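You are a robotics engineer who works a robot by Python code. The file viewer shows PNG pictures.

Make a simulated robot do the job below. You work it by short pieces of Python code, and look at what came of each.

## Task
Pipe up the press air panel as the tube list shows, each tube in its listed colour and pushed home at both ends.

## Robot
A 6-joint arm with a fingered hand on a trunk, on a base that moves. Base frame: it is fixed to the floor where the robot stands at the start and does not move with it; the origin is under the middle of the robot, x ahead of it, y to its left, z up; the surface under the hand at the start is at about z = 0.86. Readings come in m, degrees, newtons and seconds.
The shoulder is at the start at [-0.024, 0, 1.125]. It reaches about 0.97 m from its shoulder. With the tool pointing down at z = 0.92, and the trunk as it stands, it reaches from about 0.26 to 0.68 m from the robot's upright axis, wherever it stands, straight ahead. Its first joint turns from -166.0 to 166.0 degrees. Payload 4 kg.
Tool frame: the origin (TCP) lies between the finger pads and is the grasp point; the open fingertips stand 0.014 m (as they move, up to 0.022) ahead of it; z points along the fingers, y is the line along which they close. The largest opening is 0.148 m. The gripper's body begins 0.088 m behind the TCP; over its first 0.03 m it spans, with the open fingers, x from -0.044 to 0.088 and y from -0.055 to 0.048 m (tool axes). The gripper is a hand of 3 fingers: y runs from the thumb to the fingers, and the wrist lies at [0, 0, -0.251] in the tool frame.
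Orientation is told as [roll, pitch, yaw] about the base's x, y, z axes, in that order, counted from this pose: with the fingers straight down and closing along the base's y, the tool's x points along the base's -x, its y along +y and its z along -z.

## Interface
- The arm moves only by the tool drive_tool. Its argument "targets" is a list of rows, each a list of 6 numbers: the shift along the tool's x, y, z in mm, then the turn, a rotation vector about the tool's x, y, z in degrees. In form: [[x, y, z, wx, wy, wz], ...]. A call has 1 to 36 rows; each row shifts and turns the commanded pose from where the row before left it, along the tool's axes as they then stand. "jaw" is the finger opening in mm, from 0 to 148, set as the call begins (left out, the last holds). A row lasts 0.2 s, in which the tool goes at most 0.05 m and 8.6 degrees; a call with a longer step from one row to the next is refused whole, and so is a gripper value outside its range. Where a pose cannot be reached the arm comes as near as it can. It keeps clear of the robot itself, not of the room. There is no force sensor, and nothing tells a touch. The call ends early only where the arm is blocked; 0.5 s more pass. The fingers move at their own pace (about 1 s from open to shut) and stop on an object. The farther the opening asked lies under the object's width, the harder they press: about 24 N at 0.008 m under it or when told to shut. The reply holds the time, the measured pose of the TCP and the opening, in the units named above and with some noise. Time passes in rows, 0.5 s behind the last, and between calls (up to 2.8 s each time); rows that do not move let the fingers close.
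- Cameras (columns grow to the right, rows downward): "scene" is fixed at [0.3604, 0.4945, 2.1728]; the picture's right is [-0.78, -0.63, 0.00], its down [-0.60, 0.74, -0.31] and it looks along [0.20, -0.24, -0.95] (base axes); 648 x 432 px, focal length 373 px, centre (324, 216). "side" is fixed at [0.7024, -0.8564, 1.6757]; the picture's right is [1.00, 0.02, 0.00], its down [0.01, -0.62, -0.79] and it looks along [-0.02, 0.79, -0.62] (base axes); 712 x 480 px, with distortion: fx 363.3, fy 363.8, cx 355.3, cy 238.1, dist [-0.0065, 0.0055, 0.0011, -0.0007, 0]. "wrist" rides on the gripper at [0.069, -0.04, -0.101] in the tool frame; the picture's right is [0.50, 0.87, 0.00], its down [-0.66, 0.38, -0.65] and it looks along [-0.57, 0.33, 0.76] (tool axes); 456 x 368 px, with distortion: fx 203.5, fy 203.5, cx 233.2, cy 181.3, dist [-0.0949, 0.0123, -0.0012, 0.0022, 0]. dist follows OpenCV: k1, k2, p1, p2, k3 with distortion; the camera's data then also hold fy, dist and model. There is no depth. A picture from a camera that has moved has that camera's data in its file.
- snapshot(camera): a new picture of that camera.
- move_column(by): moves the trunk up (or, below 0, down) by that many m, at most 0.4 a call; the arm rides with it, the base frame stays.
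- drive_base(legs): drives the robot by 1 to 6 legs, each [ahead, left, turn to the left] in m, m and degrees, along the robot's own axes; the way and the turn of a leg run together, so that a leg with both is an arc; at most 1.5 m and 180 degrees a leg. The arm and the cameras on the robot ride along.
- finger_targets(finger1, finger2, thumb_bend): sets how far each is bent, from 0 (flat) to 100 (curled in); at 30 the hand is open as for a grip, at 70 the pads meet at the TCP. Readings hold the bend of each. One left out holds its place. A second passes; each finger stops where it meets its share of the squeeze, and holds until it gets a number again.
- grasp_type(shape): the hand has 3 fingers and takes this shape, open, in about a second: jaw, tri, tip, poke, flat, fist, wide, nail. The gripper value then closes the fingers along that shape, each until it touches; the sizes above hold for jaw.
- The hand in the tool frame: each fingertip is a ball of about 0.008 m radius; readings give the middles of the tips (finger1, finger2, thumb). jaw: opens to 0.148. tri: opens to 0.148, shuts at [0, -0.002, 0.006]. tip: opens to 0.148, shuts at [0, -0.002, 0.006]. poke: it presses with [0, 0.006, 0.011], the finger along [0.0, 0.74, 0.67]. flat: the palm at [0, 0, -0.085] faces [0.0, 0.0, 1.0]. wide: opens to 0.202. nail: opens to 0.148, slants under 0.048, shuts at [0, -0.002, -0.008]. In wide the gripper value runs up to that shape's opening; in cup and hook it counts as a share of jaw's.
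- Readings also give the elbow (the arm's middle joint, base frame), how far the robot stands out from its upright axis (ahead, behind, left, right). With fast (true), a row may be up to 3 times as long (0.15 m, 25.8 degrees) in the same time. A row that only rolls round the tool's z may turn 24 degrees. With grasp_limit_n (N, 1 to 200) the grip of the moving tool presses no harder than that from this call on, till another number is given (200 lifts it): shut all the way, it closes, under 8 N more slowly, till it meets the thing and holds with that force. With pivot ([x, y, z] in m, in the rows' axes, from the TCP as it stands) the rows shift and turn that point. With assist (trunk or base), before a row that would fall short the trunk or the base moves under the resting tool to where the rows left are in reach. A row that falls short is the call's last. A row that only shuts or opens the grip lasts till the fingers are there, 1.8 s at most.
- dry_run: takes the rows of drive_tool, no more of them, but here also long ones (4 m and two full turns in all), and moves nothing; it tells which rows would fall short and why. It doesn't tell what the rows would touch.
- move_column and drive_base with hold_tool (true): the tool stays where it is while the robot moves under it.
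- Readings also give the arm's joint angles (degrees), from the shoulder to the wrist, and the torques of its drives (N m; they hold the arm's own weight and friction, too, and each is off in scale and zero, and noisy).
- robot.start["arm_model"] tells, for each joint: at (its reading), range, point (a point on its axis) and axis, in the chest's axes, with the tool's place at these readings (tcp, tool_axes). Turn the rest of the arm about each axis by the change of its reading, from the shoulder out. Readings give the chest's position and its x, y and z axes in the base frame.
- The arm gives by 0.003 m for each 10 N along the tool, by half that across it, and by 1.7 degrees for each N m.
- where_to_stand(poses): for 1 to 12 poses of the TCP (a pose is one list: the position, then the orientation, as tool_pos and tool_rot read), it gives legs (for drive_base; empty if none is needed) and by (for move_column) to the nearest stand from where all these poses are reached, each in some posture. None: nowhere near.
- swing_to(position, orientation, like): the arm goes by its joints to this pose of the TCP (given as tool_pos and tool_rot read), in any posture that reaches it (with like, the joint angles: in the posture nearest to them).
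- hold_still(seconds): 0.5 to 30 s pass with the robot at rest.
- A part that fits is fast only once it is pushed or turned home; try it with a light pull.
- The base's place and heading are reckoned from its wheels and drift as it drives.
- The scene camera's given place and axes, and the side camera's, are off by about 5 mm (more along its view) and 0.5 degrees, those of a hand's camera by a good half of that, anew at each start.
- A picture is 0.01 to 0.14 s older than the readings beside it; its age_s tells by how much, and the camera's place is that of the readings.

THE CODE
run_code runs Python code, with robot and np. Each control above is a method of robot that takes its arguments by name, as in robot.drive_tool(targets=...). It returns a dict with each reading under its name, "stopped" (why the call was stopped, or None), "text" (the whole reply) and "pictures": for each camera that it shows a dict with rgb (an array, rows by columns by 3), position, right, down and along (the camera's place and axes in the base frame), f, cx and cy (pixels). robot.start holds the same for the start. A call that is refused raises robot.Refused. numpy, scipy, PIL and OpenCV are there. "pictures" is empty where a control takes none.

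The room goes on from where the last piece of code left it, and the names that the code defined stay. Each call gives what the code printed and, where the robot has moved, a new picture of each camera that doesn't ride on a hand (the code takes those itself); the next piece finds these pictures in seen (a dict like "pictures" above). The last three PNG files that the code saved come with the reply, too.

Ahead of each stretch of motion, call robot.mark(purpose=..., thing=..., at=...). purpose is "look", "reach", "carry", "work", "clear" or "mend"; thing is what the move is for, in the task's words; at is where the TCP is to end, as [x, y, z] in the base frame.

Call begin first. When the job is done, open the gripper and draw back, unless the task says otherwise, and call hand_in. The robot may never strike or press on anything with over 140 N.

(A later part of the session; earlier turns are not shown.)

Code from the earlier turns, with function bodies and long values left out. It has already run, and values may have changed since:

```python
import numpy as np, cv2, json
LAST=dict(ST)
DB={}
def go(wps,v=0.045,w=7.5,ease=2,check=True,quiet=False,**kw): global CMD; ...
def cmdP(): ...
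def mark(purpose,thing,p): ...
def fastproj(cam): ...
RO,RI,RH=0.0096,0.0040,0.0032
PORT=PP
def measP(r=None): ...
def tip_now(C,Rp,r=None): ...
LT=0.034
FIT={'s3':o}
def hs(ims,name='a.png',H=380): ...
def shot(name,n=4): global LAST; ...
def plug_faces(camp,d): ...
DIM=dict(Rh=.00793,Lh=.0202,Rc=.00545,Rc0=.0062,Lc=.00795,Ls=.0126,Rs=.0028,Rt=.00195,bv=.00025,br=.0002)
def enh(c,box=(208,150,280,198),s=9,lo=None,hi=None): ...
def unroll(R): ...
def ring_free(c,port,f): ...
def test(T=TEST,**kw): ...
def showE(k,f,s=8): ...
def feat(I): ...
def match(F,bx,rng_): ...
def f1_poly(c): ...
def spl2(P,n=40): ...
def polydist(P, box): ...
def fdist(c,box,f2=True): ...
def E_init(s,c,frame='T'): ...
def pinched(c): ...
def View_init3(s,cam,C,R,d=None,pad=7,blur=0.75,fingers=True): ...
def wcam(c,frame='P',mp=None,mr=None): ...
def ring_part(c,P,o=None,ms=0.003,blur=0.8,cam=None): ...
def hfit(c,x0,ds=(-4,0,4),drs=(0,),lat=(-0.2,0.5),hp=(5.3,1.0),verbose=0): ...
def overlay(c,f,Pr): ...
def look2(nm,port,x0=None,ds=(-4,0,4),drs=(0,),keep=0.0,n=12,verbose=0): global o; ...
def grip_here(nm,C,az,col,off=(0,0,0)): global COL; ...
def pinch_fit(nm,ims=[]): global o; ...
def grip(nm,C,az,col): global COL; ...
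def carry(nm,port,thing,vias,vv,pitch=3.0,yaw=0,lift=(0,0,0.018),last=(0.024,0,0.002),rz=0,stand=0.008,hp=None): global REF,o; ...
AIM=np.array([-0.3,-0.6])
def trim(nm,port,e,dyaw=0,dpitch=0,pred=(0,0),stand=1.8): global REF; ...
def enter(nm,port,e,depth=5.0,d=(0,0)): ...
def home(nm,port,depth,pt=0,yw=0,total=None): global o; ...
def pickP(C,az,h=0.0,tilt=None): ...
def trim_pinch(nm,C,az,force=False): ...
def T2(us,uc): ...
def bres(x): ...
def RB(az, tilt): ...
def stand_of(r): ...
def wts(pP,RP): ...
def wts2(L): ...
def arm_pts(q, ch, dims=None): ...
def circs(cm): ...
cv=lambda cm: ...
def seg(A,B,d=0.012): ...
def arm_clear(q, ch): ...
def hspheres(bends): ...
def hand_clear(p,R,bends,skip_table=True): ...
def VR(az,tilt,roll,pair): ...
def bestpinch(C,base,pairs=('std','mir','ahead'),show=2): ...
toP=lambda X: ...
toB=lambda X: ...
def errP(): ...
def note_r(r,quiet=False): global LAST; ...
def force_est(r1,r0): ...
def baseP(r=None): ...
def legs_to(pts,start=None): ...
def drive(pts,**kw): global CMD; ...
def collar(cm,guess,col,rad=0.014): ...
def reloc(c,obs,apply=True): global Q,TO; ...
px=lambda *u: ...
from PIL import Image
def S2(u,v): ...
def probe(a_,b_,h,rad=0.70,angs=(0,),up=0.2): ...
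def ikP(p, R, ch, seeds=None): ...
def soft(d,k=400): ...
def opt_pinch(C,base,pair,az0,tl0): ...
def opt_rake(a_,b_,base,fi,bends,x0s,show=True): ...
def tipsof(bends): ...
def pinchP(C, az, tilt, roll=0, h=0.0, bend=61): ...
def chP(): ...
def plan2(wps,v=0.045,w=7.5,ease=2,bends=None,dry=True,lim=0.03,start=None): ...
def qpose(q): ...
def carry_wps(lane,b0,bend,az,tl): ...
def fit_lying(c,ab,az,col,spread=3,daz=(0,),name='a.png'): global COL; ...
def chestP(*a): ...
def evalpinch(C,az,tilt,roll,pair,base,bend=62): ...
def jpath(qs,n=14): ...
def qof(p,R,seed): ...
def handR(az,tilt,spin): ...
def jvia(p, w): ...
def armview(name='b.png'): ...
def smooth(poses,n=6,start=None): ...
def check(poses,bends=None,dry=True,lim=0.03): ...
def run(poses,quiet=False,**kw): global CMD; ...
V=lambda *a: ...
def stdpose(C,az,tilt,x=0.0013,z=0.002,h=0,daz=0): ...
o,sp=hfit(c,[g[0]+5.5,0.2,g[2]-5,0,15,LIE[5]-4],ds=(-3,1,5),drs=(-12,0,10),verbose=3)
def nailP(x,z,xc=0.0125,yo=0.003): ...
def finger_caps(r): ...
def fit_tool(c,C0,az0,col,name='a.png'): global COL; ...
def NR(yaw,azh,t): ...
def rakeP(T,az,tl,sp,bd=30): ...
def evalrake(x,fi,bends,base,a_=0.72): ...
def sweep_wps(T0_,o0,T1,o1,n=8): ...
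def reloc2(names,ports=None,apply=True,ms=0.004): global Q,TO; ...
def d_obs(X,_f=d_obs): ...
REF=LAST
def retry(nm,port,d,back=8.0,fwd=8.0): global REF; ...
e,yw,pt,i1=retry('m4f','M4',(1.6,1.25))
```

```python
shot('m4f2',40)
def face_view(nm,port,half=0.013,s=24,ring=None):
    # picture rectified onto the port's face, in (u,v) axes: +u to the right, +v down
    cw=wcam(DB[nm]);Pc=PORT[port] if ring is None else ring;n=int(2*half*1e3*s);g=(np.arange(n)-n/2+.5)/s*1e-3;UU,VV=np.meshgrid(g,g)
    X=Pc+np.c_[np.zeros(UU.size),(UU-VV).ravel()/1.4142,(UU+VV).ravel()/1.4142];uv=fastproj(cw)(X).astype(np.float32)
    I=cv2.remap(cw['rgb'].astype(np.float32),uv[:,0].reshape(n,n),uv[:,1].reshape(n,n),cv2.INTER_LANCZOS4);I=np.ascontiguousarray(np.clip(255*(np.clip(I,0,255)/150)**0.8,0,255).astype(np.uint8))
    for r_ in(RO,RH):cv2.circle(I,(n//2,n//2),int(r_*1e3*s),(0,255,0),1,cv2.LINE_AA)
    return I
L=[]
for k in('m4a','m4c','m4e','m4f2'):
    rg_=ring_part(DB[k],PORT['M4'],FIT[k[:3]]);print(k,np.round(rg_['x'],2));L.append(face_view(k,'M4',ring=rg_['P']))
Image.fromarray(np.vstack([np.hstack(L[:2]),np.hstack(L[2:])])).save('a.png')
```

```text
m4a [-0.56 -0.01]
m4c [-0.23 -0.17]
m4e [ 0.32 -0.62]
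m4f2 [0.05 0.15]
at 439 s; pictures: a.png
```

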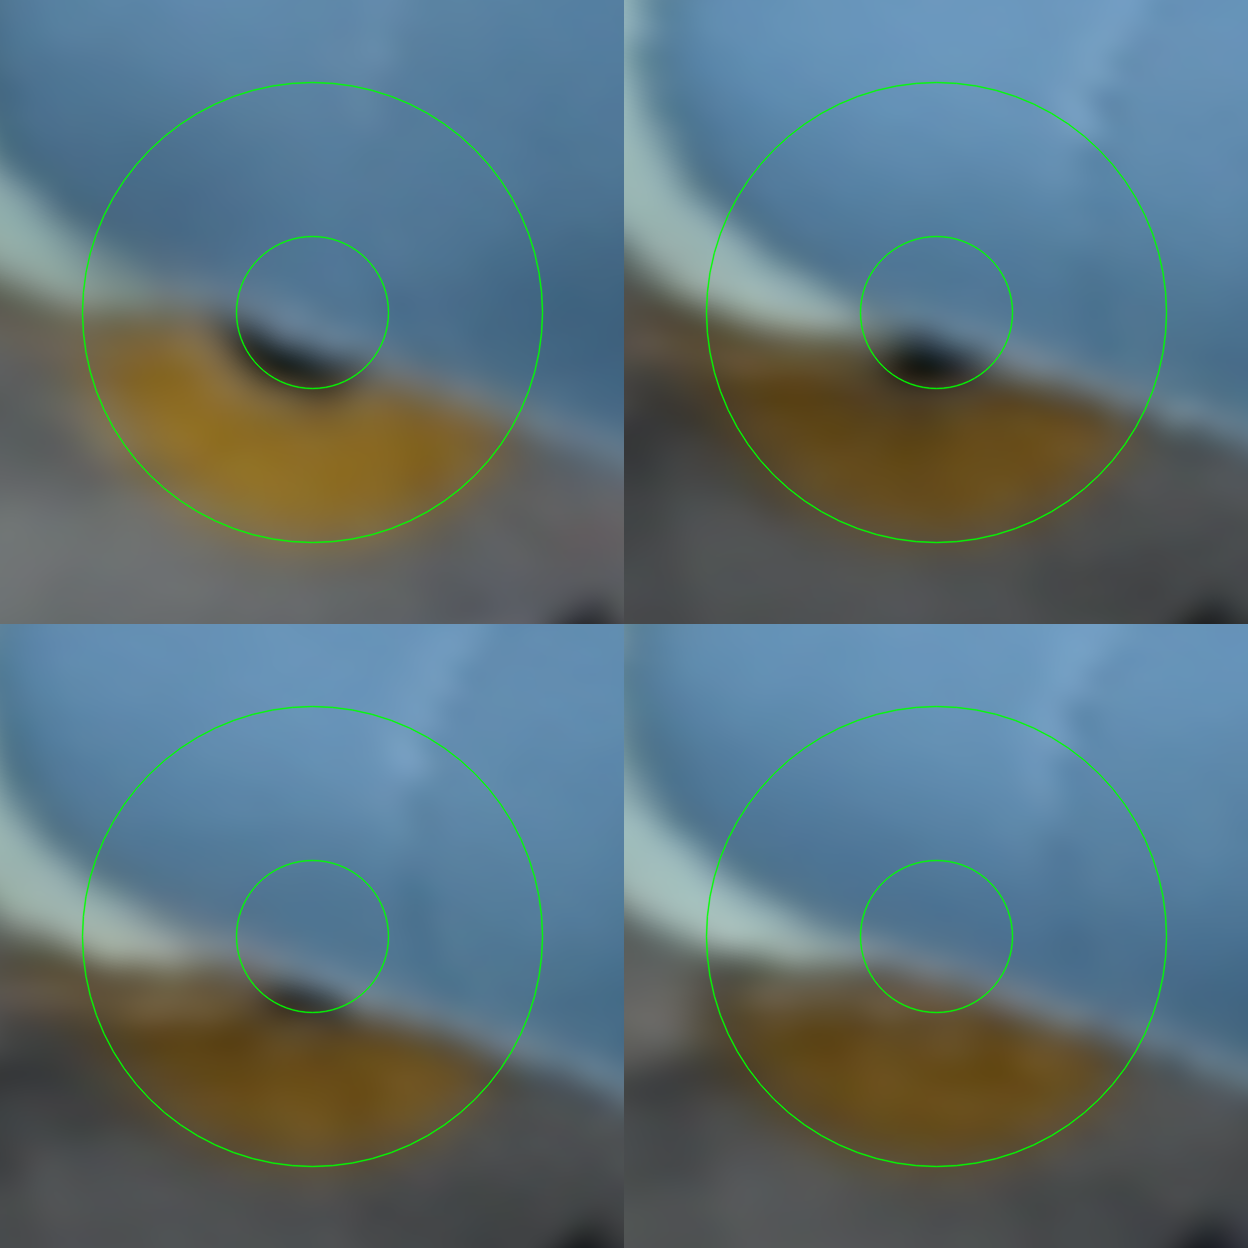

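```python
import inspect
print([k for k in DB if k.startswith('m4')])
ims=[]
for nm in ['m4b','m4c','m4d','m4e','m4f','m4f2']:
    if nm in DB:
        c=DB[nm]
        try:
            f=FIT.get(nm,FIT['m4b']); rg=ring_part(c,PORT['M4'],f)
            print(nm,np.round(rg['x'],1),rg['area'],rg['con'],np.round(measP(c['r'])[0]*1e3,1),np.round(np.array(c['r']['fingertips'][:2])*1e3,1).tolist())
            ims.append(enh(c,(208,138,296,208),6))
        except Exception as ex: print(nm,ex)
from PIL import Image
W=np.vstack([np.hstack(ims[:3]),np.hstack(ims[3:6])]) if len(ims)>=6 else np.hstack(ims)
Image.fromarray(W).save('a.png')
print(RO,RH,AIM,DIM)
```

```text
['m4a', 'm4b', 'm4c', 'm4d', 'm4e', 'm4f', 'm4f2']
m4b [-0.1  0.2] 78.936455 33.94481481277087 [ 589.7 -182.7  945.7] [[11.0, 1.7, 1.6], [-9.8, 0.3, 0.1]]
m4c [-0.2 -0.2] 78.751045 28.840246595659625 [ 593.7 -182.2  946.9] [[11.7, -1.8, -0.2], [-10.3, -2.0, -1.2]]
m4d [-0.3 -0.4] 68.93215 34.97509364480853 [ 588.3 -182.5  946. ] [[10.0, 1.1, 1.7], [-9.6, 0.7, 0.2]]
m4e [ 0.3 -0.6] 60.996597 30.85120239465768 [ 592.8 -182.9  945.8] [[11.3, -1.6, 0.0], [-9.4, -1.2, -1.0]]
m4f [0.1 0.2] 74.95564 29.00747337563116 [ 592.9 -181.9  946.9] [[11.7, -2.0, 0.5], [-9.2, -0.9, -1.2]]
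m4f2 [0. 0.] 65.414474 29.70834369327937 [ 592.9 -181.9  946.9] [[11.7, -2.0, 0.5], [-9.2, -0.9, -1.2]]
0.0096 0.0032 [-0.3 -0.6] {'Rh': 0.00793, 'Lh': 0.0202, 'Rc': 0.00545, 'Rc0': 0.0062, 'Lc': 0.00795, 'Ls': 0.0126, 'Rs': 0.0028, 'Rt': 0.00195, 'bv': 0.00025, 'br': 0.0002}
at 439 s; pictures: a.png
```

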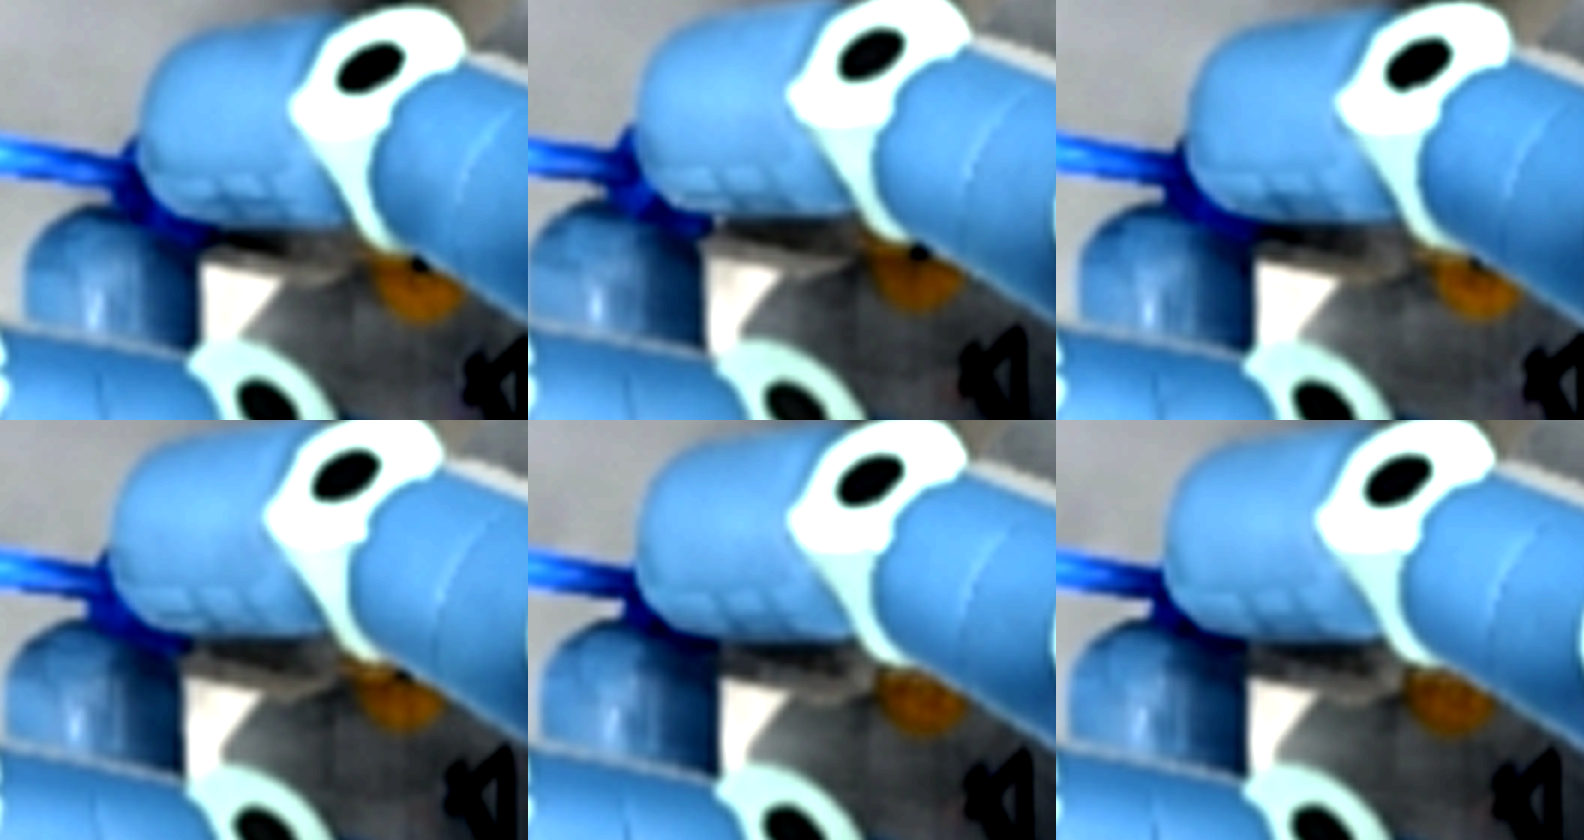

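```python
print(list(DB.keys())[-140:])
ims=[]
for nm in ['m4b','m4c','m4d','m4e','m4f','m4f2']:
    c=DB[nm];rg=ring_part(c,PORT['M4'],FIT.get(nm,FIT['m4b']))
    ims.append(face_view(nm,'M4',half=0.022,s=12,ring=rg['P']))
Image.fromarray(np.vstack([np.hstack(ims[:3]),np.hstack(ims[3:6])])).save('a.png')
```

```text
['a2l', 'a2m', 'a2n', 'a2o', 'a2q', 'a2r', 'a2s', 'a2t', 'a2u', 'a2v', 'a2w', 'a2x', 'a2y', 'a2z', 'a3a', 'a3b', 'a3c', 'a3d', 'a3e', 'a3f', 'a3g', 'a3h', 'a3i', 'b2a', 'b2b', 'b2c', 'b2d', 'b2e', 'b2f', 'b2g', 'b2gs', 'b1a', 'b1b', 'b1b2', 'b1bh', 'b1d', 'b1e', 'b1f', 'b1g', 'b1h', 'b1i', 'b1j', 'b1js', 'b1k', 'b1l', 'b1lh', 'b1m', 'b1n', 'b1o', 'b1p', 'b1q', 'b1r', 'b1s', 'b1t', 'b1u', 'b1v', 'b1w', 'b1x', 'b1y', 'b1z', 'b1A', 'b1B', 'b1C', 'b1D', 'b1Ds', 'b2h', 'b2i', 'b2j', 'b2jh', 'b2k', 'b2l', 'b2m', 'b2n', 'b2o', 'b2os', 'b3a', 'b3b', 'b3b2', 'b3bh', 'b3c', 'b3d', 'b3e', 'b3f', 'b3g', 'b3gs', 'b3h', 'b3i', 'b3ih', 'b3j', 'b3k', 'b3l', 'b3m', 'b3n', 'b3ns', 'd0', 'd1', 'st1', 'st2', 'b5hov', 'b5dn', 'b5p', 'b5l', 'b5h', 'b5d', 'y3hov', 'y3dn', 'y3p', 'y3o', 'y3o2', 'y3dn2', 'y3p2', 'y3l', 'y3lost', 'y3a', 'y3b', 'y3ph', 'y3c0', 'y3c', 'y3d', 'y3e', 'y3f', 'y3g', 'y3top', 'r2hov', 'r2dn', 'r2sw', 'r2h2', 'r2d2', 'r2p', 'st3', 'b5a', 'b5ah', 'b5al', 'm4a', 'm4b', 'm4c', 'm4d', 'm4e', 'm4f', 'm4f2']
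at 439 s; pictures: a.png
```

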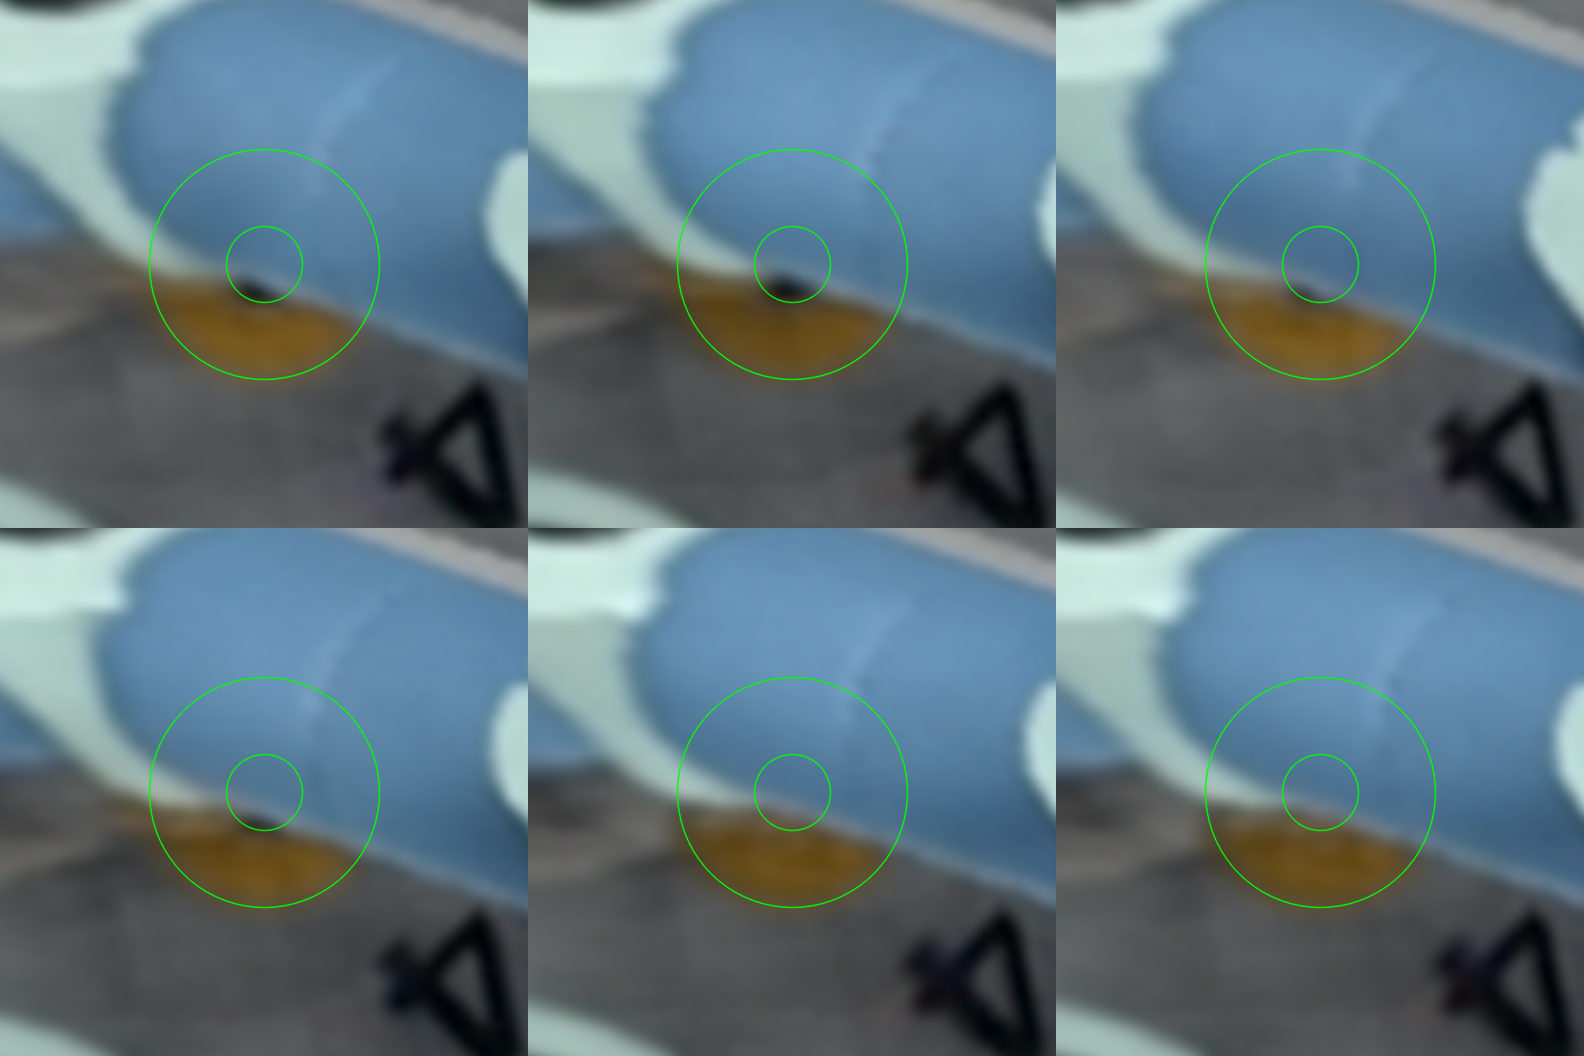

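```python
def refit(nm,port,x0,ds=(-4,0,4),drs=(0,),verbose=0,**k):
    c=DB[nm];G=np.mean(c['r']['fingertips'][:2],0)
    f,sp=hfit(c,x0,ds,drs,verbose=verbose,**k);rg_=ring_part(c,PORT[port],f);Pr=rg_['P']
    t,yw,pt=tip_now(f[3],f[4],c['r']);e=(t-Pr)*1e3
    print(nm,'%.2f'%f[0],np.round(f[1],1),'sp %.1f'%sp,'pinch',np.round((G-f[3])@unroll(f[4])*1e3,1),'ring',np.round(rg_['x'],1),'| tip-ring',np.round(e,1),'u %.1f v %.1f'%((e[1]+e[2])/1.414,(e[2]-e[1])/1.414),'yaw %.1f pitch %.1f'%(yw,pt))
    return f,overlay(c,f,Pr)
ims=[]
for nm in ['m4a','m4b','m4c','m4d','m4e','m4f2']:
    f,im=refit(nm,'M4',FIT['m4b'][1],drs=(-10,0,10),verbose=3);ims.append(im)
Image.fromarray(np.vstack(ims[:3])).save('a.png');Image.fromarray(np.vstack(ims[3:])).save('b.png')
```

```text
0.359 [ 6.7  0.8 -4.1  2.9  9.  -1.1]
  0.360 [ 6.8  0.6 -4.3  2.   7.7 -1.7]
  0.360 [ 6.6  1.1 -4.   5.9 11.6 -6.5]
m4a 0.36 [ 6.7  0.8 -4.1  3.7  9.8 -1.6] sp 3.9 pinch [-6.8  0.2  4.7] ring [-0.6 -0. ] | tip-ring [-7.2  3.8  2. ] u 4.1 v -1.3 yaw 3.8 pitch 4.1
  0.368 [ 6.9  0.5 -4.6  2.2  9.2  3. ]
  0.369 [ 6.7  0.7 -4.4  3.6 10.6  3.1]
  0.370 [ 6.5  0.9 -4.2  3.7 10.6  2.1]
m4b 0.37 [ 6.7  0.7 -4.3  3.  10.1  2.8] sp 3.8 pinch [-6.7  0.3  4.9] ring [-0.1  0.2] | tip-ring [-0.2 -0.2 -0.8] u -0.7 v -0.4 yaw 1.6 pitch 2.0
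  0.352 [ 2.2  0.9 -4.9  2.4  8.1  0.6]
  0.353 [ 2.3  0.8 -5.   1.1  6.6  1. ]
  0.353 [ 2.4  0.8 -5.   2.5  8.   0.5]
m4c 0.35 [ 2.2  0.9 -4.9  2.2  7.8  0.7] sp 2.0 pinch [-5.7 -0.   5.2] ring [-0.2 -0.2] | tip-ring [-0.6  0.2 -0.5] u -0.2 v -0.5 yaw 0.9 pitch -0.4
  0.342 [ 7.   0.5 -5.   1.4  8.8 -0.9]
  0.345 [ 6.6  0.6 -4.9  3.5 11.1 -0.3]
  0.346 [ 6.8  0.5 -5.   3.6 11.2 -0.7]
m4d 0.34 [ 6.6  0.7 -4.8  3.2 10.7  0.2] sp 3.0 pinch [-6.6 -0.1  5.4] ring [-0.3 -0.4] | tip-ring [-1.8  0.1  0.1] u 0.1 v -0.0 yaw 1.7 pitch 2.7
  0.382 [ 3.6  0.9 -5.2  1.1  8.9 -0.8]
  0.384 [ 3.6  0.8 -5.3  0.5  8.3 -1. ]
  0.384 [ 3.8  0.7 -5.4  0.9  8.8 -0.9]
m4e 0.38 [ 3.5  0.9 -5.2  1.1  8.9 -0.8] sp 1.4 pinch [-6.3  0.2  5.8] ring [ 0.3 -0.6] | tip-ring [-0.3 -1.7 -1. ] u -1.9 v 0.5 yaw -0.2 pitch 0.7
  0.338 [ 4.7  0.6 -5.5 -2.1  5.  -0.9]
  0.357 [ 4.3  1.  -5.1 -0.7  6.6 -1. ]
  0.366 [ 4.4  0.9 -5.2  1.   8.8 -0.1]
m4f2 0.34 [ 4.7  0.6 -5.5 -2.1  5.  -0.9] sp 7.6 pinch [-7.8  0.3  5.6] ring [0.1 0.2] | tip-ring [ 0.7 -2.6 -3.4] u -4.3 v -0.6 yaw -3.4 pitch -3.1
at 439 s; pictures: a.png, b.png
```

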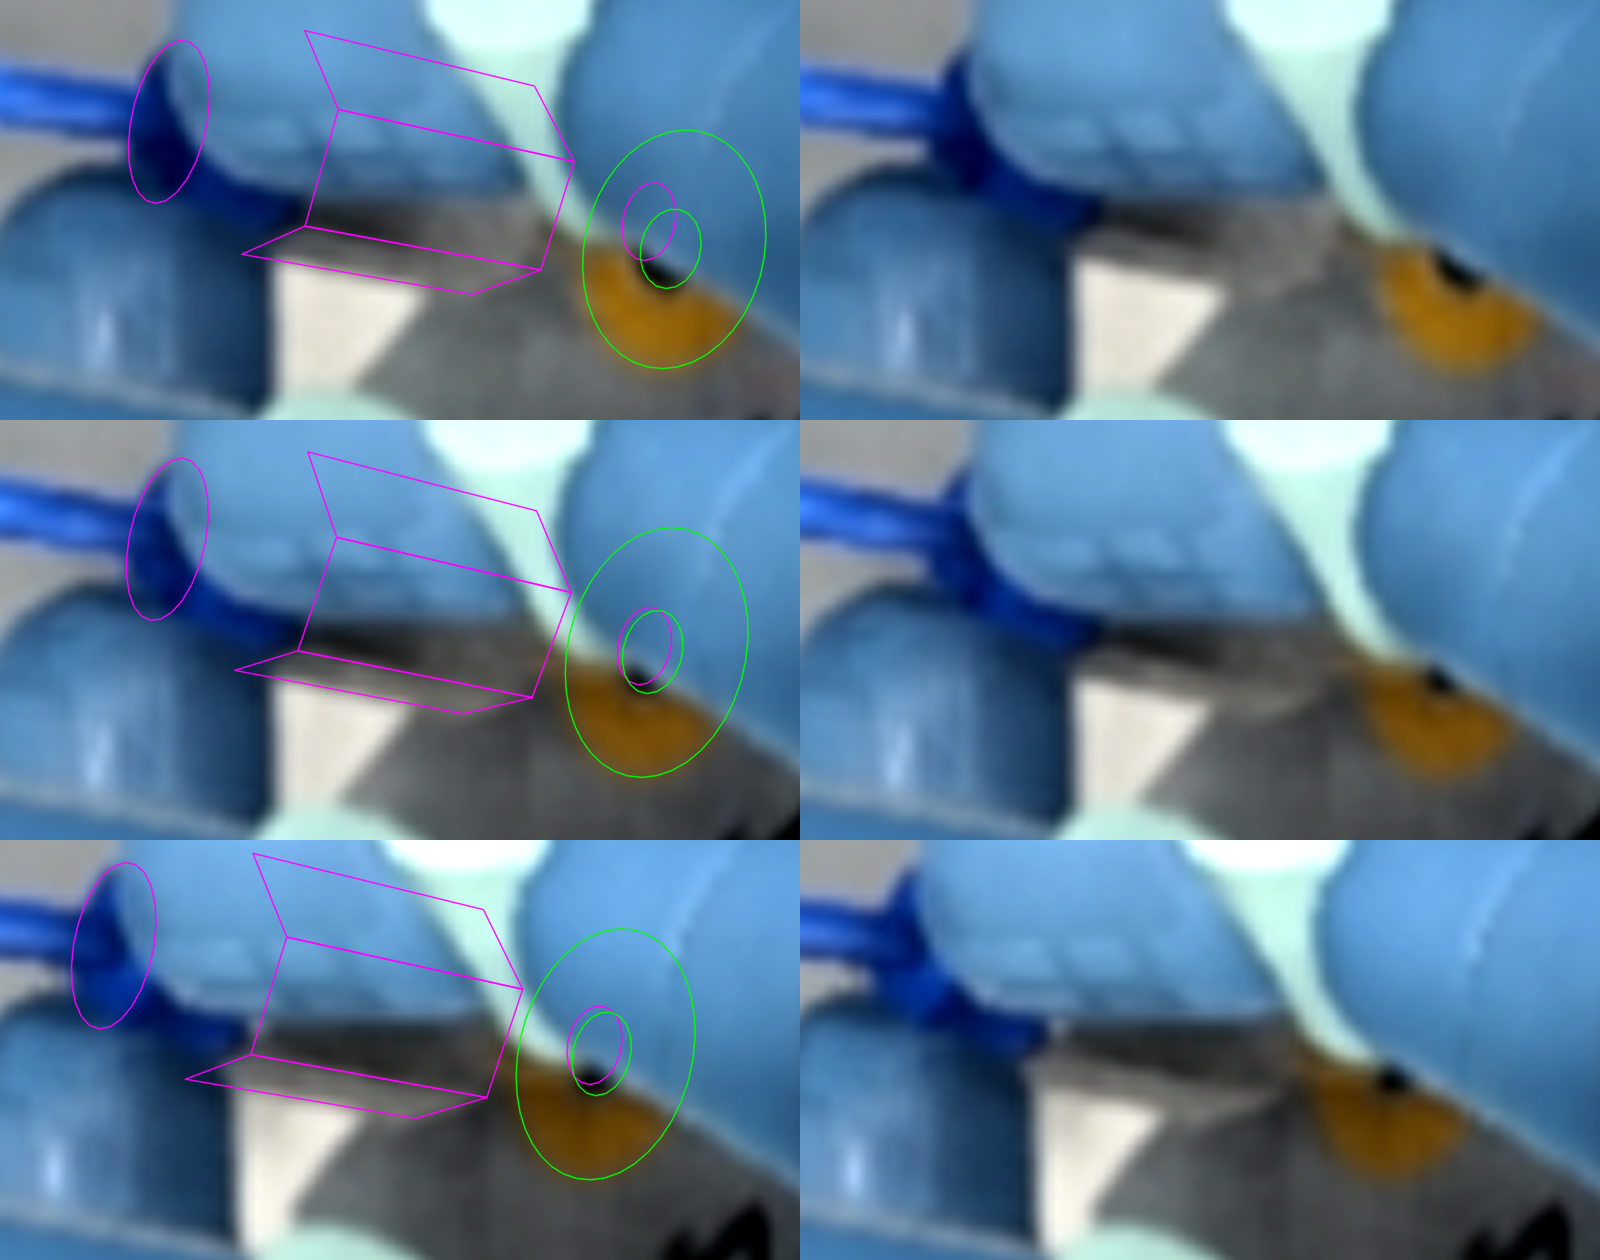

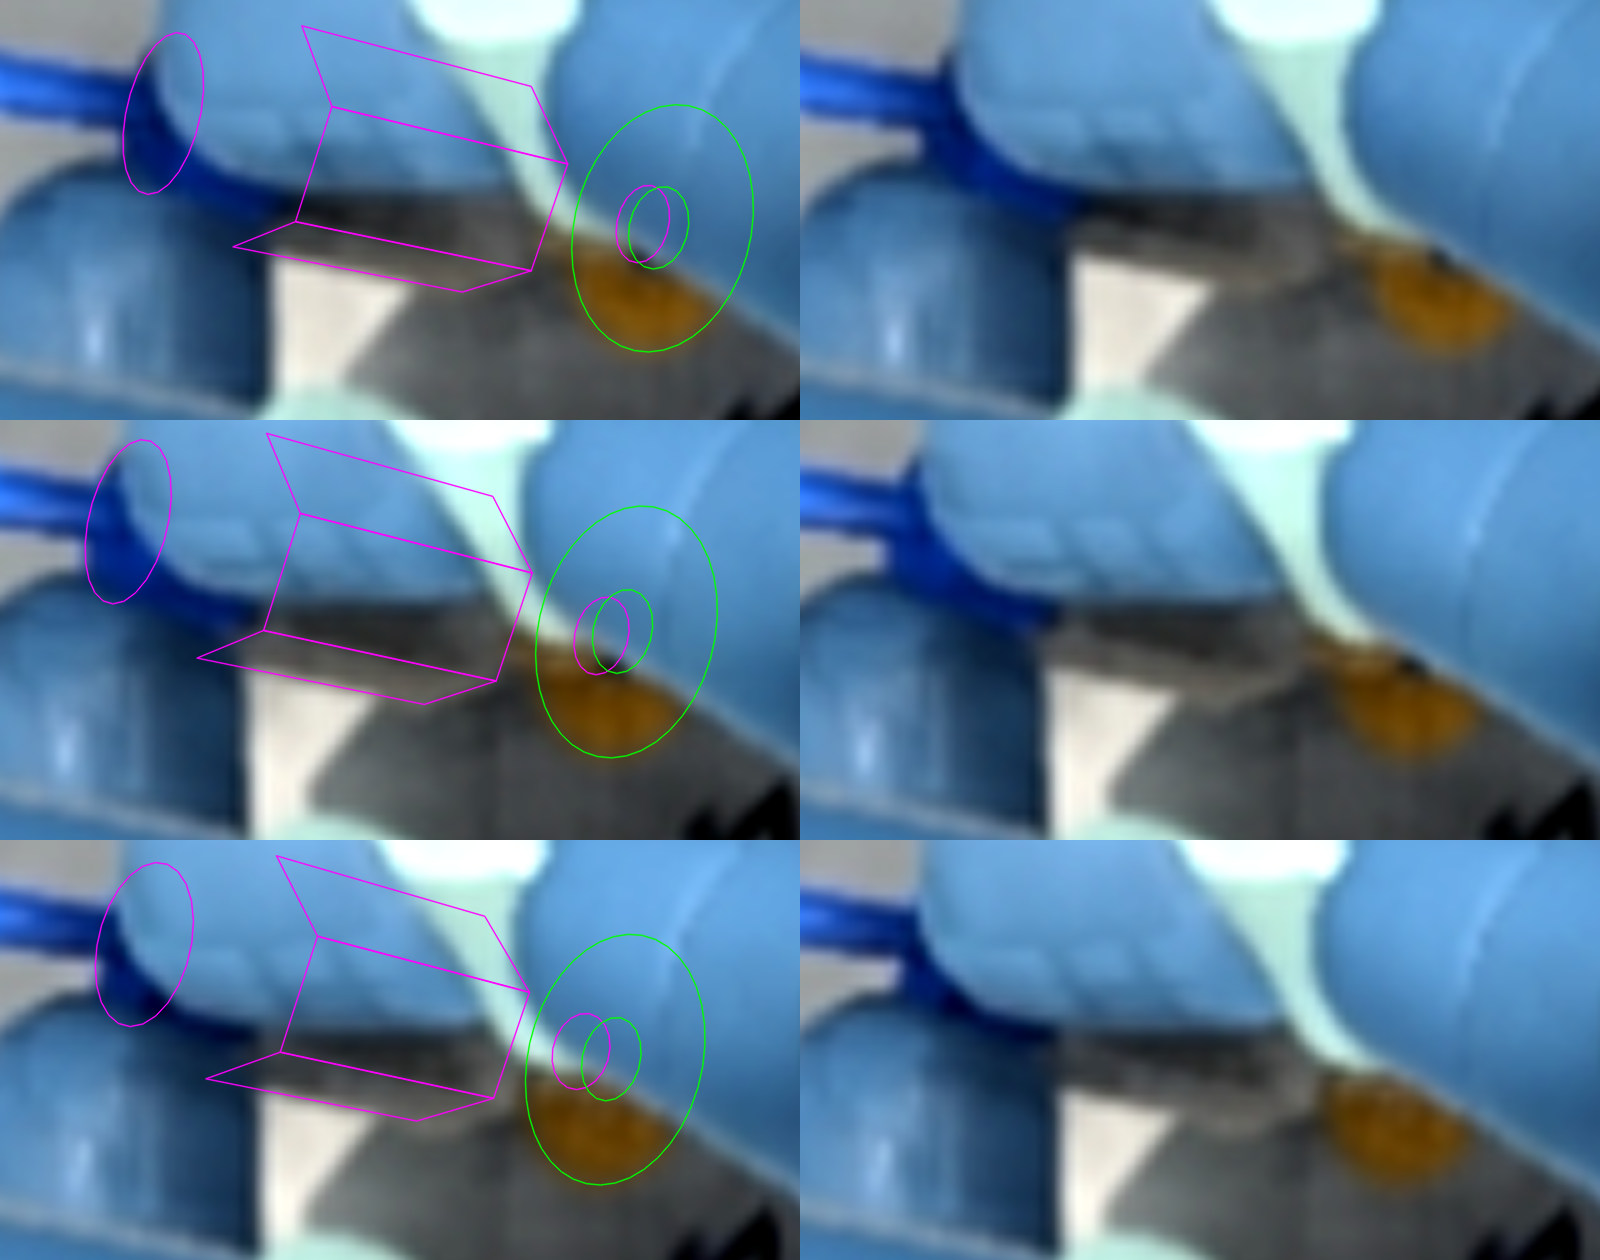

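```python
def plane_view(nm,P0,half=0.016,s=16,hi=110,mark_=None):
    cw=wcam(DB[nm]);n=int(2*half*1e3*s);g=(np.arange(n)-n/2+.5)/s*1e-3;UU,VV=np.meshgrid(g,g)
    X=P0+np.c_[np.zeros(UU.size),(UU-VV).ravel()/1.4142,(UU+VV).ravel()/1.4142];uv=fastproj(cw)(X).astype(np.float32)
    I=cv2.remap(cw['rgb'].astype(np.float32),uv[:,0].reshape(n,n),uv[:,1].reshape(n,n),cv2.INTER_LANCZOS4)
    sub=I[n//2+3*s:n//2+12*s,n//2-12*s:n//2+10*s];lo,hi=np.percentile(sub,2)*0.8,np.percentile(sub,97)*1.15
    I=np.ascontiguousarray(np.clip(255*(I-lo)/(hi-lo),0,255).astype(np.uint8))
    for k in range(-15,16,5):
        for j in range(-15,16,5):cv2.circle(I,(n//2+k*s,n//2+j*s),1,(0,255,0),-1)
    cv2.circle(I,(n//2,n//2),int(7.93*s),(255,0,255),1,cv2.LINE_AA);cv2.putText(I,nm,(5,20),0,0.7,(255,255,0),2)
    return I
ims=[]
for nm in ['m4b','m4c','m4d','m4e','m4f','m4f2']:
    c=DB[nm];rg=ring_part(c,PORT['M4'],FIT.get(nm,FIT['m4b']));p,R=measP(c['r']);G=p+R@np.mean(c['r']['fingertips'][:2],0);e=(G-rg['P'])*1e3
    print(nm,np.round(e,1),'u %.1f v %.1f'%((e[1]+e[2])/1.414,(e[2]-e[1])/1.414))
    ims.append(plane_view(nm,rg['P']-[0.0126+{'m4b':0.0005,'m4d':0.002}.get(nm,0),0,0]))
Image.fromarray(np.vstack([np.hstack(ims[:3]),np.hstack(ims[3:6])])).save('a.png')
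```

```text
m4b [-41.1  -1.1   2.7] u 1.1 v 2.7
m4c [-40.3  -0.4   5. ] u 3.3 v 3.8
m4d [-42.6  -1.2   3.5] u 1.6 v 3.3
m4e [-40.6  -1.3   4.3] u 2.1 v 3.9
m4f [-40.6   0.2   4.4] u 3.2 v 3.0
m4f2 [-40.6   0.2   4.5] u 3.4 v 3.0
at 439 s; pictures: a.png
```

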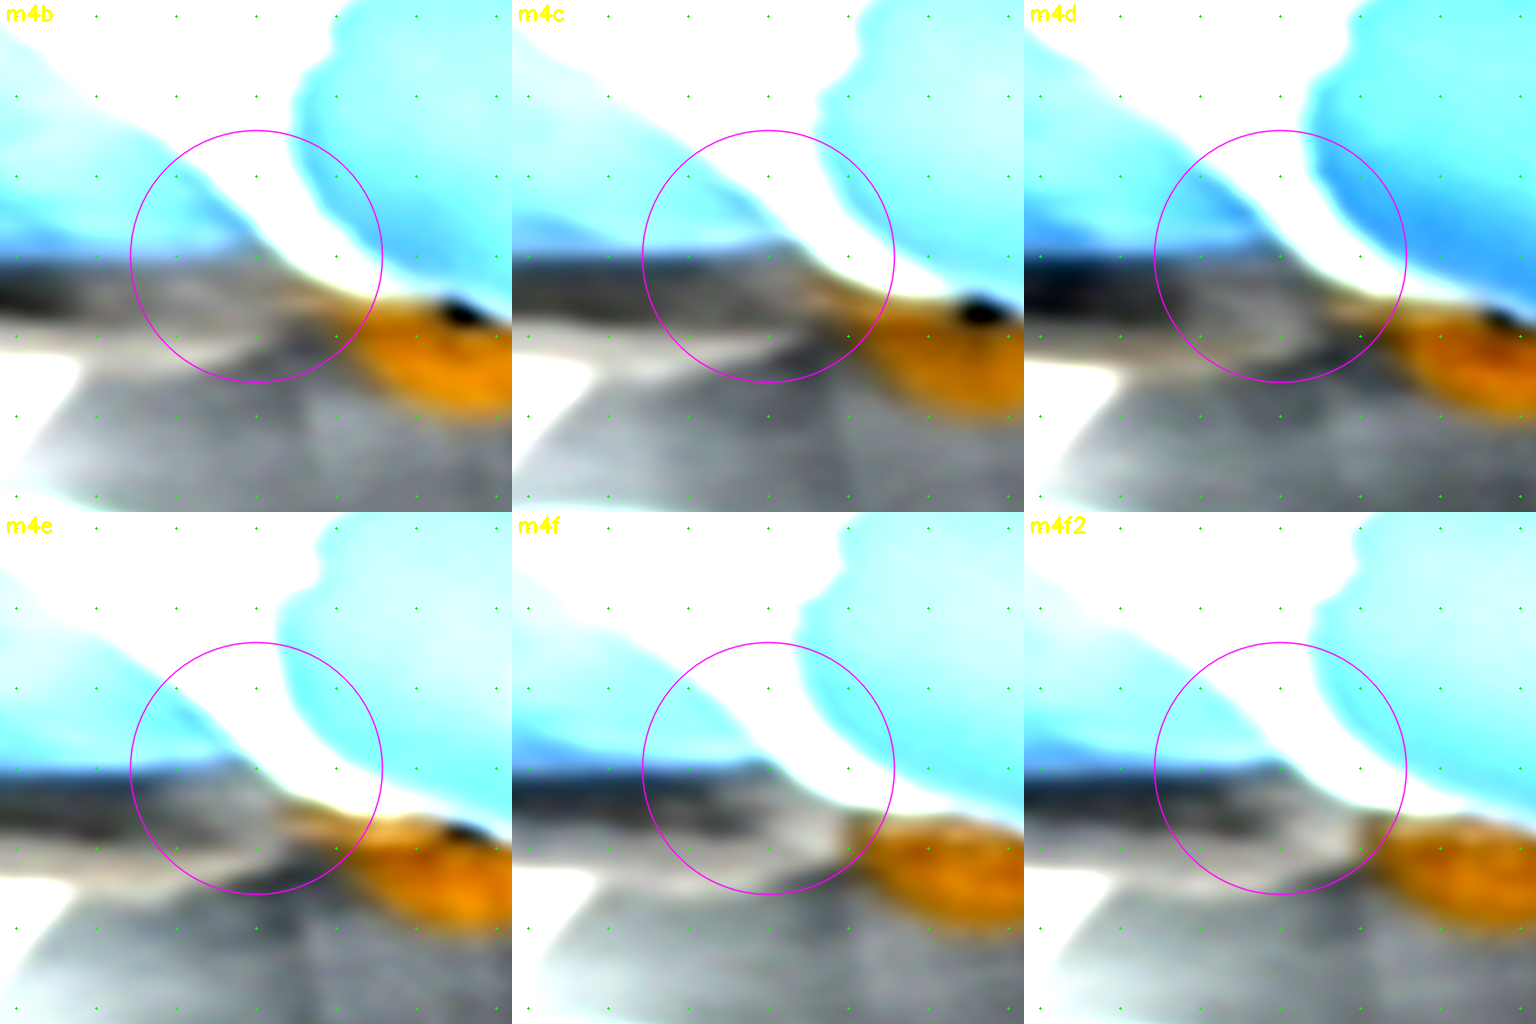

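```python
print(LT,PORT['M4'])
for nm in ['m4c','m4e']:
    c=DB[nm];f,_=refit(nm,'M4',FIT['m4b'][1]);p,R=measP(c['r']);rg=ring_part(c,PORT['M4'],f)
    F=plug_faces(f[4].T@(wcam(c,'T')['position']-f[3]),DIM)
    for n_,Pn in F:
        if n_[0]=='h' and n_!='hr':
            X=((Pn@f[4].T+f[3])@R.T+p-rg['P'])*1e3
            print(n_,np.round(np.c_[X[:,0],(X[:,1]+X[:,2])/1.414,(X[:,2]-X[:,1])/1.414],1).tolist())
```

```text
0.034 [ 0.632  -0.1809  0.9423]
m4c 0.35 [ 2.2  1.  -4.8  2.3  7.9  0.6] sp 0.9 pinch [-5.6 -0.1  5.2] ring [-0.2 -0.2] | tip-ring [-0.7  0.3 -0.4] u -0.1 v -0.5 yaw 1.0 pitch -0.3
h0 [[-34.4, 5.2, 5.7], [-34.3, -2.5, 7.6], [-14.6, -2.3, 7.3], [-14.7, 5.4, 5.4]]
h4 [[-34.6, 1.8, -7.6], [-34.5, 7.4, -1.9], [-14.8, 7.5, -2.3], [-14.9, 2.0, -7.9]]
h5 [[-34.5, 7.4, -1.9], [-34.4, 5.2, 5.7], [-14.7, 5.4, 5.4], [-14.8, 7.5, -2.3]]
m4e 0.38 [ 3.4  0.9 -5.1  1.5  9.2 -0.8] sp 0.9 pinch [-6.2  0.2  5.7] ring [ 0.3 -0.6] | tip-ring [-0.4 -1.4 -0.7] u -1.5 v 0.5 yaw 0.1 pitch 1.0
h0 [[-34.3, 3.7, 5.6], [-34.2, -3.9, 7.8], [-14.5, -3.7, 8.0], [-14.6, 4.0, 5.8]]
h4 [[-34.1, -0.0, -7.6], [-34.2, 5.7, -2.1], [-14.5, 5.9, -1.8], [-14.4, 0.3, -7.4]]
h5 [[-34.2, 5.7, -2.1], [-34.3, 3.7, 5.6], [-14.6, 4.0, 5.8], [-14.5, 5.9, -1.8]]
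at 439 s; pictures: none, as the robot has not moved
```

```python
mark('mend','blue tube 5 into MANIFOLD 4',cmdP()[0])
p,R=cmdP();b_=V(-0.0075,0,0);dd=V(0,0.15,-1.0)*1e-3
go([(p+b_,R),(p+b_+dd,R)],v=[0.005,0.0015],ease=1,quiet=True);REF=LAST
e,yw,pt,i1=look2('m4g','M4',x0=np.array([6.6,0.7,-5.0,3.0,10.5,0.3]),ds=(-4,0,4),drs=(-8,0,8),verbose=5)
c=DB['m4g'];rg=ring_part(c,PORT['M4'],o);p,R=measP(c['r']);G=p+R@np.mean(c['r']['fingertips'][:2],0);eg=(G-rg['P'])*1e3;print(np.round(eg,1),'u %.1f v %.1f'%((eg[1]+eg[2])/1.414,(eg[2]-eg[1])/1.414))
Image.fromarray(i1).save('a.png')
Image.fromarray(np.hstack([plane_view('m4g',rg['P']-[0.014+max(0,-40.6-eg[0])*1e-3,0,0]),plane_view('m4f2',ring_part(DB['m4f2'],PORT['M4'],o)['P']-[0.014,0,0]),plane_view('m4e',ring_part(DB['m4e'],PORT['M4'],o)['P']-[0.014,0,0])])).save('b.png')
```

```text
0.332 [ 7.3  0.8 -5.4 -2.1  5.7 -4.9]
  0.333 [ 7.   1.  -5.3 -0.6  7.9 -1.4]
  0.338 [ 7.2  0.9 -5.3 -1.   7.2 -2.4]
  0.341 [ 7.1  1.1 -5.1 -0.3  8.1 -2.9]
  0.342 [ 6.7  1.6 -4.6  4.6 13.9 -3.2]
m4g 0.33 [ 7.   1.2 -5.1  0.9  9.5 -3.5] sp 7.5 pinch [-6.5  0.1  6.1] ring [-0.5  0.3] 86/32 | tip-ring [-1.3  0.7 -1.1] u -0.3 v -1.3 yaw -0.4 pitch 1.5 | tips [[11.5, 0.8, 0.6], [-9.1, 2.3, 0.4]] err [1.3 0.5 0.1]
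[-42.    1.1   4. ] u 3.6 v 2.0
at 440 s; pictures: scene, side, a.png, b.png
```

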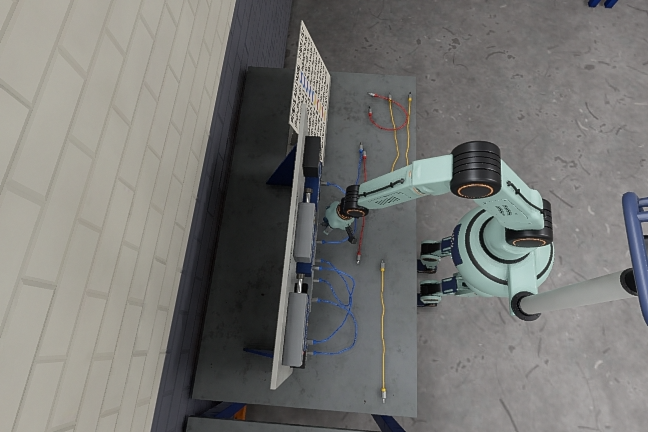

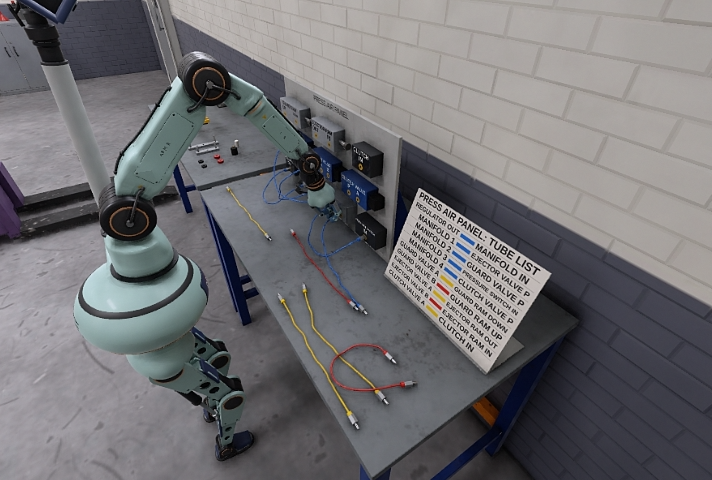

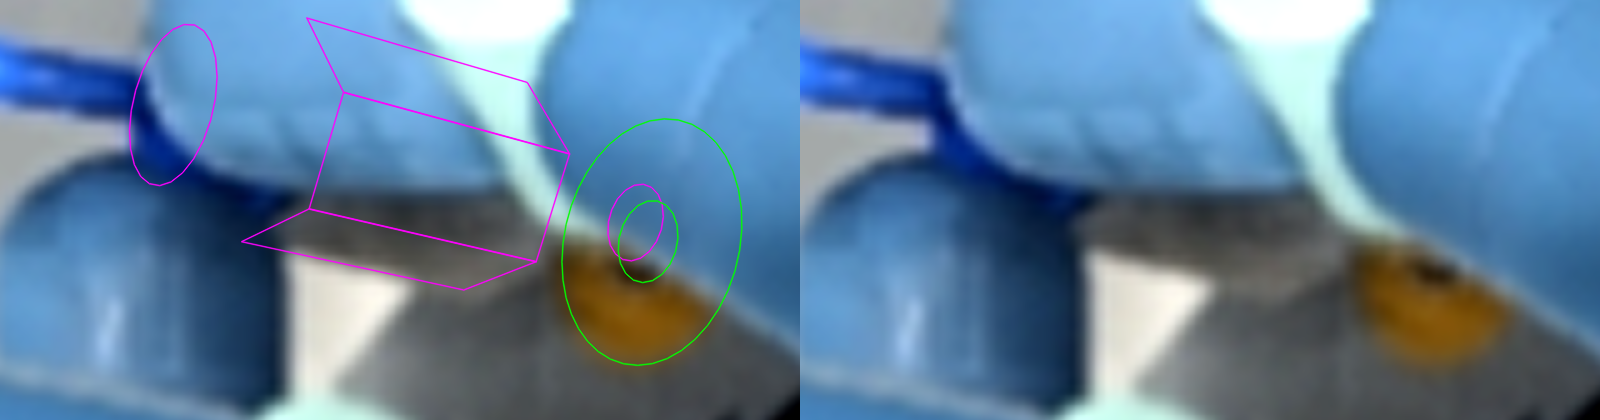

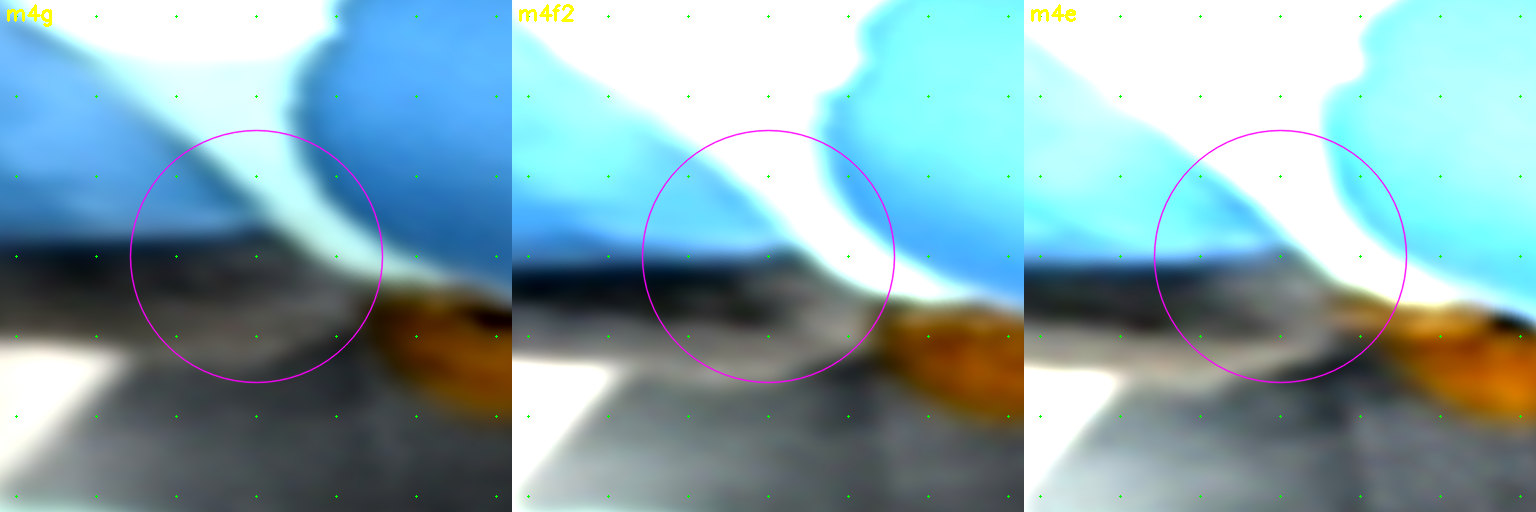

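```python
c=shot('m4g2',24);rg=ring_part(c,PORT['M4'],o);print(rg['x'])
def face_z(nm,P,half=(0.014,0.008),s=50,hi=140):
    cw=wcam(DB[nm]);nu=int(2*half[0]*1e3*s);nv=int(2*half[1]*1e3*s);UU,VV=np.meshgrid((np.arange(nu)-nu/2+.5)/s*1e-3,(np.arange(nv)-nv/2+.5)/s*1e-3+0.004)
    X=P+np.c_[np.zeros(UU.size),(UU-VV).ravel()/1.4142,(UU+VV).ravel()/1.4142];uv=fastproj(cw)(X).astype(np.float32)
    I=cv2.remap(cw['rgb'].astype(np.float32),uv[:,0].reshape(nv,nu),uv[:,1].reshape(nv,nu),cv2.INTER_LANCZOS4);J=np.ascontiguousarray(np.clip(255*I/hi,0,255).astype(np.uint8))
    for r_ in(RO,RH):cv2.circle(J,(nu//2,int(nv/2-4*s)),int(r_*1e3*s),(0,255,0),1,cv2.LINE_AA)
    return J,I
J,I=face_z('m4g2',rg['P']);Image.fromarray(J).save('a.png')
for u_ in (-4,-2,-1,0,1,2):
    print(u_,np.round(I[200+25:200+300:12,700+u_*50,0]).astype(int).tolist())
```

```text
[-0.4925  0.2945]
-4 [48, 47, 46, 45, 43, 41, 40, 39, 39, 40, 42, 44, 46, 47, 49, 50, 51, 52, 53, 53, 54, 54, 54]
-2 [48, 47, 46, 44, 41, 37, 32, 28, 27, 27, 29, 33, 38, 41, 45, 48, 50, 52, 54, 55, 57, 57, 57]
-1 [48, 48, 47, 46, 43, 39, 35, 30, 26, 25, 26, 30, 35, 40, 45, 49, 51, 53, 55, 56, 57, 58, 58]
0 [46, 48, 48, 47, 44, 40, 35, 30, 26, 25, 26, 29, 34, 40, 45, 49, 52, 54, 55, 56, 57, 58, 59]
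1 [43, 46, 47, 47, 44, 41, 36, 32, 29, 29, 30, 33, 37, 41, 44, 47, 50, 51, 53, 54, 56, 57, 58]
2 [38, 41, 44, 47, 49, 49, 47, 45, 42, 41, 41, 42, 43, 45, 46, 47, 48, 49, 51, 52, 54, 56, 57]
at 440 s; pictures: a.png
```

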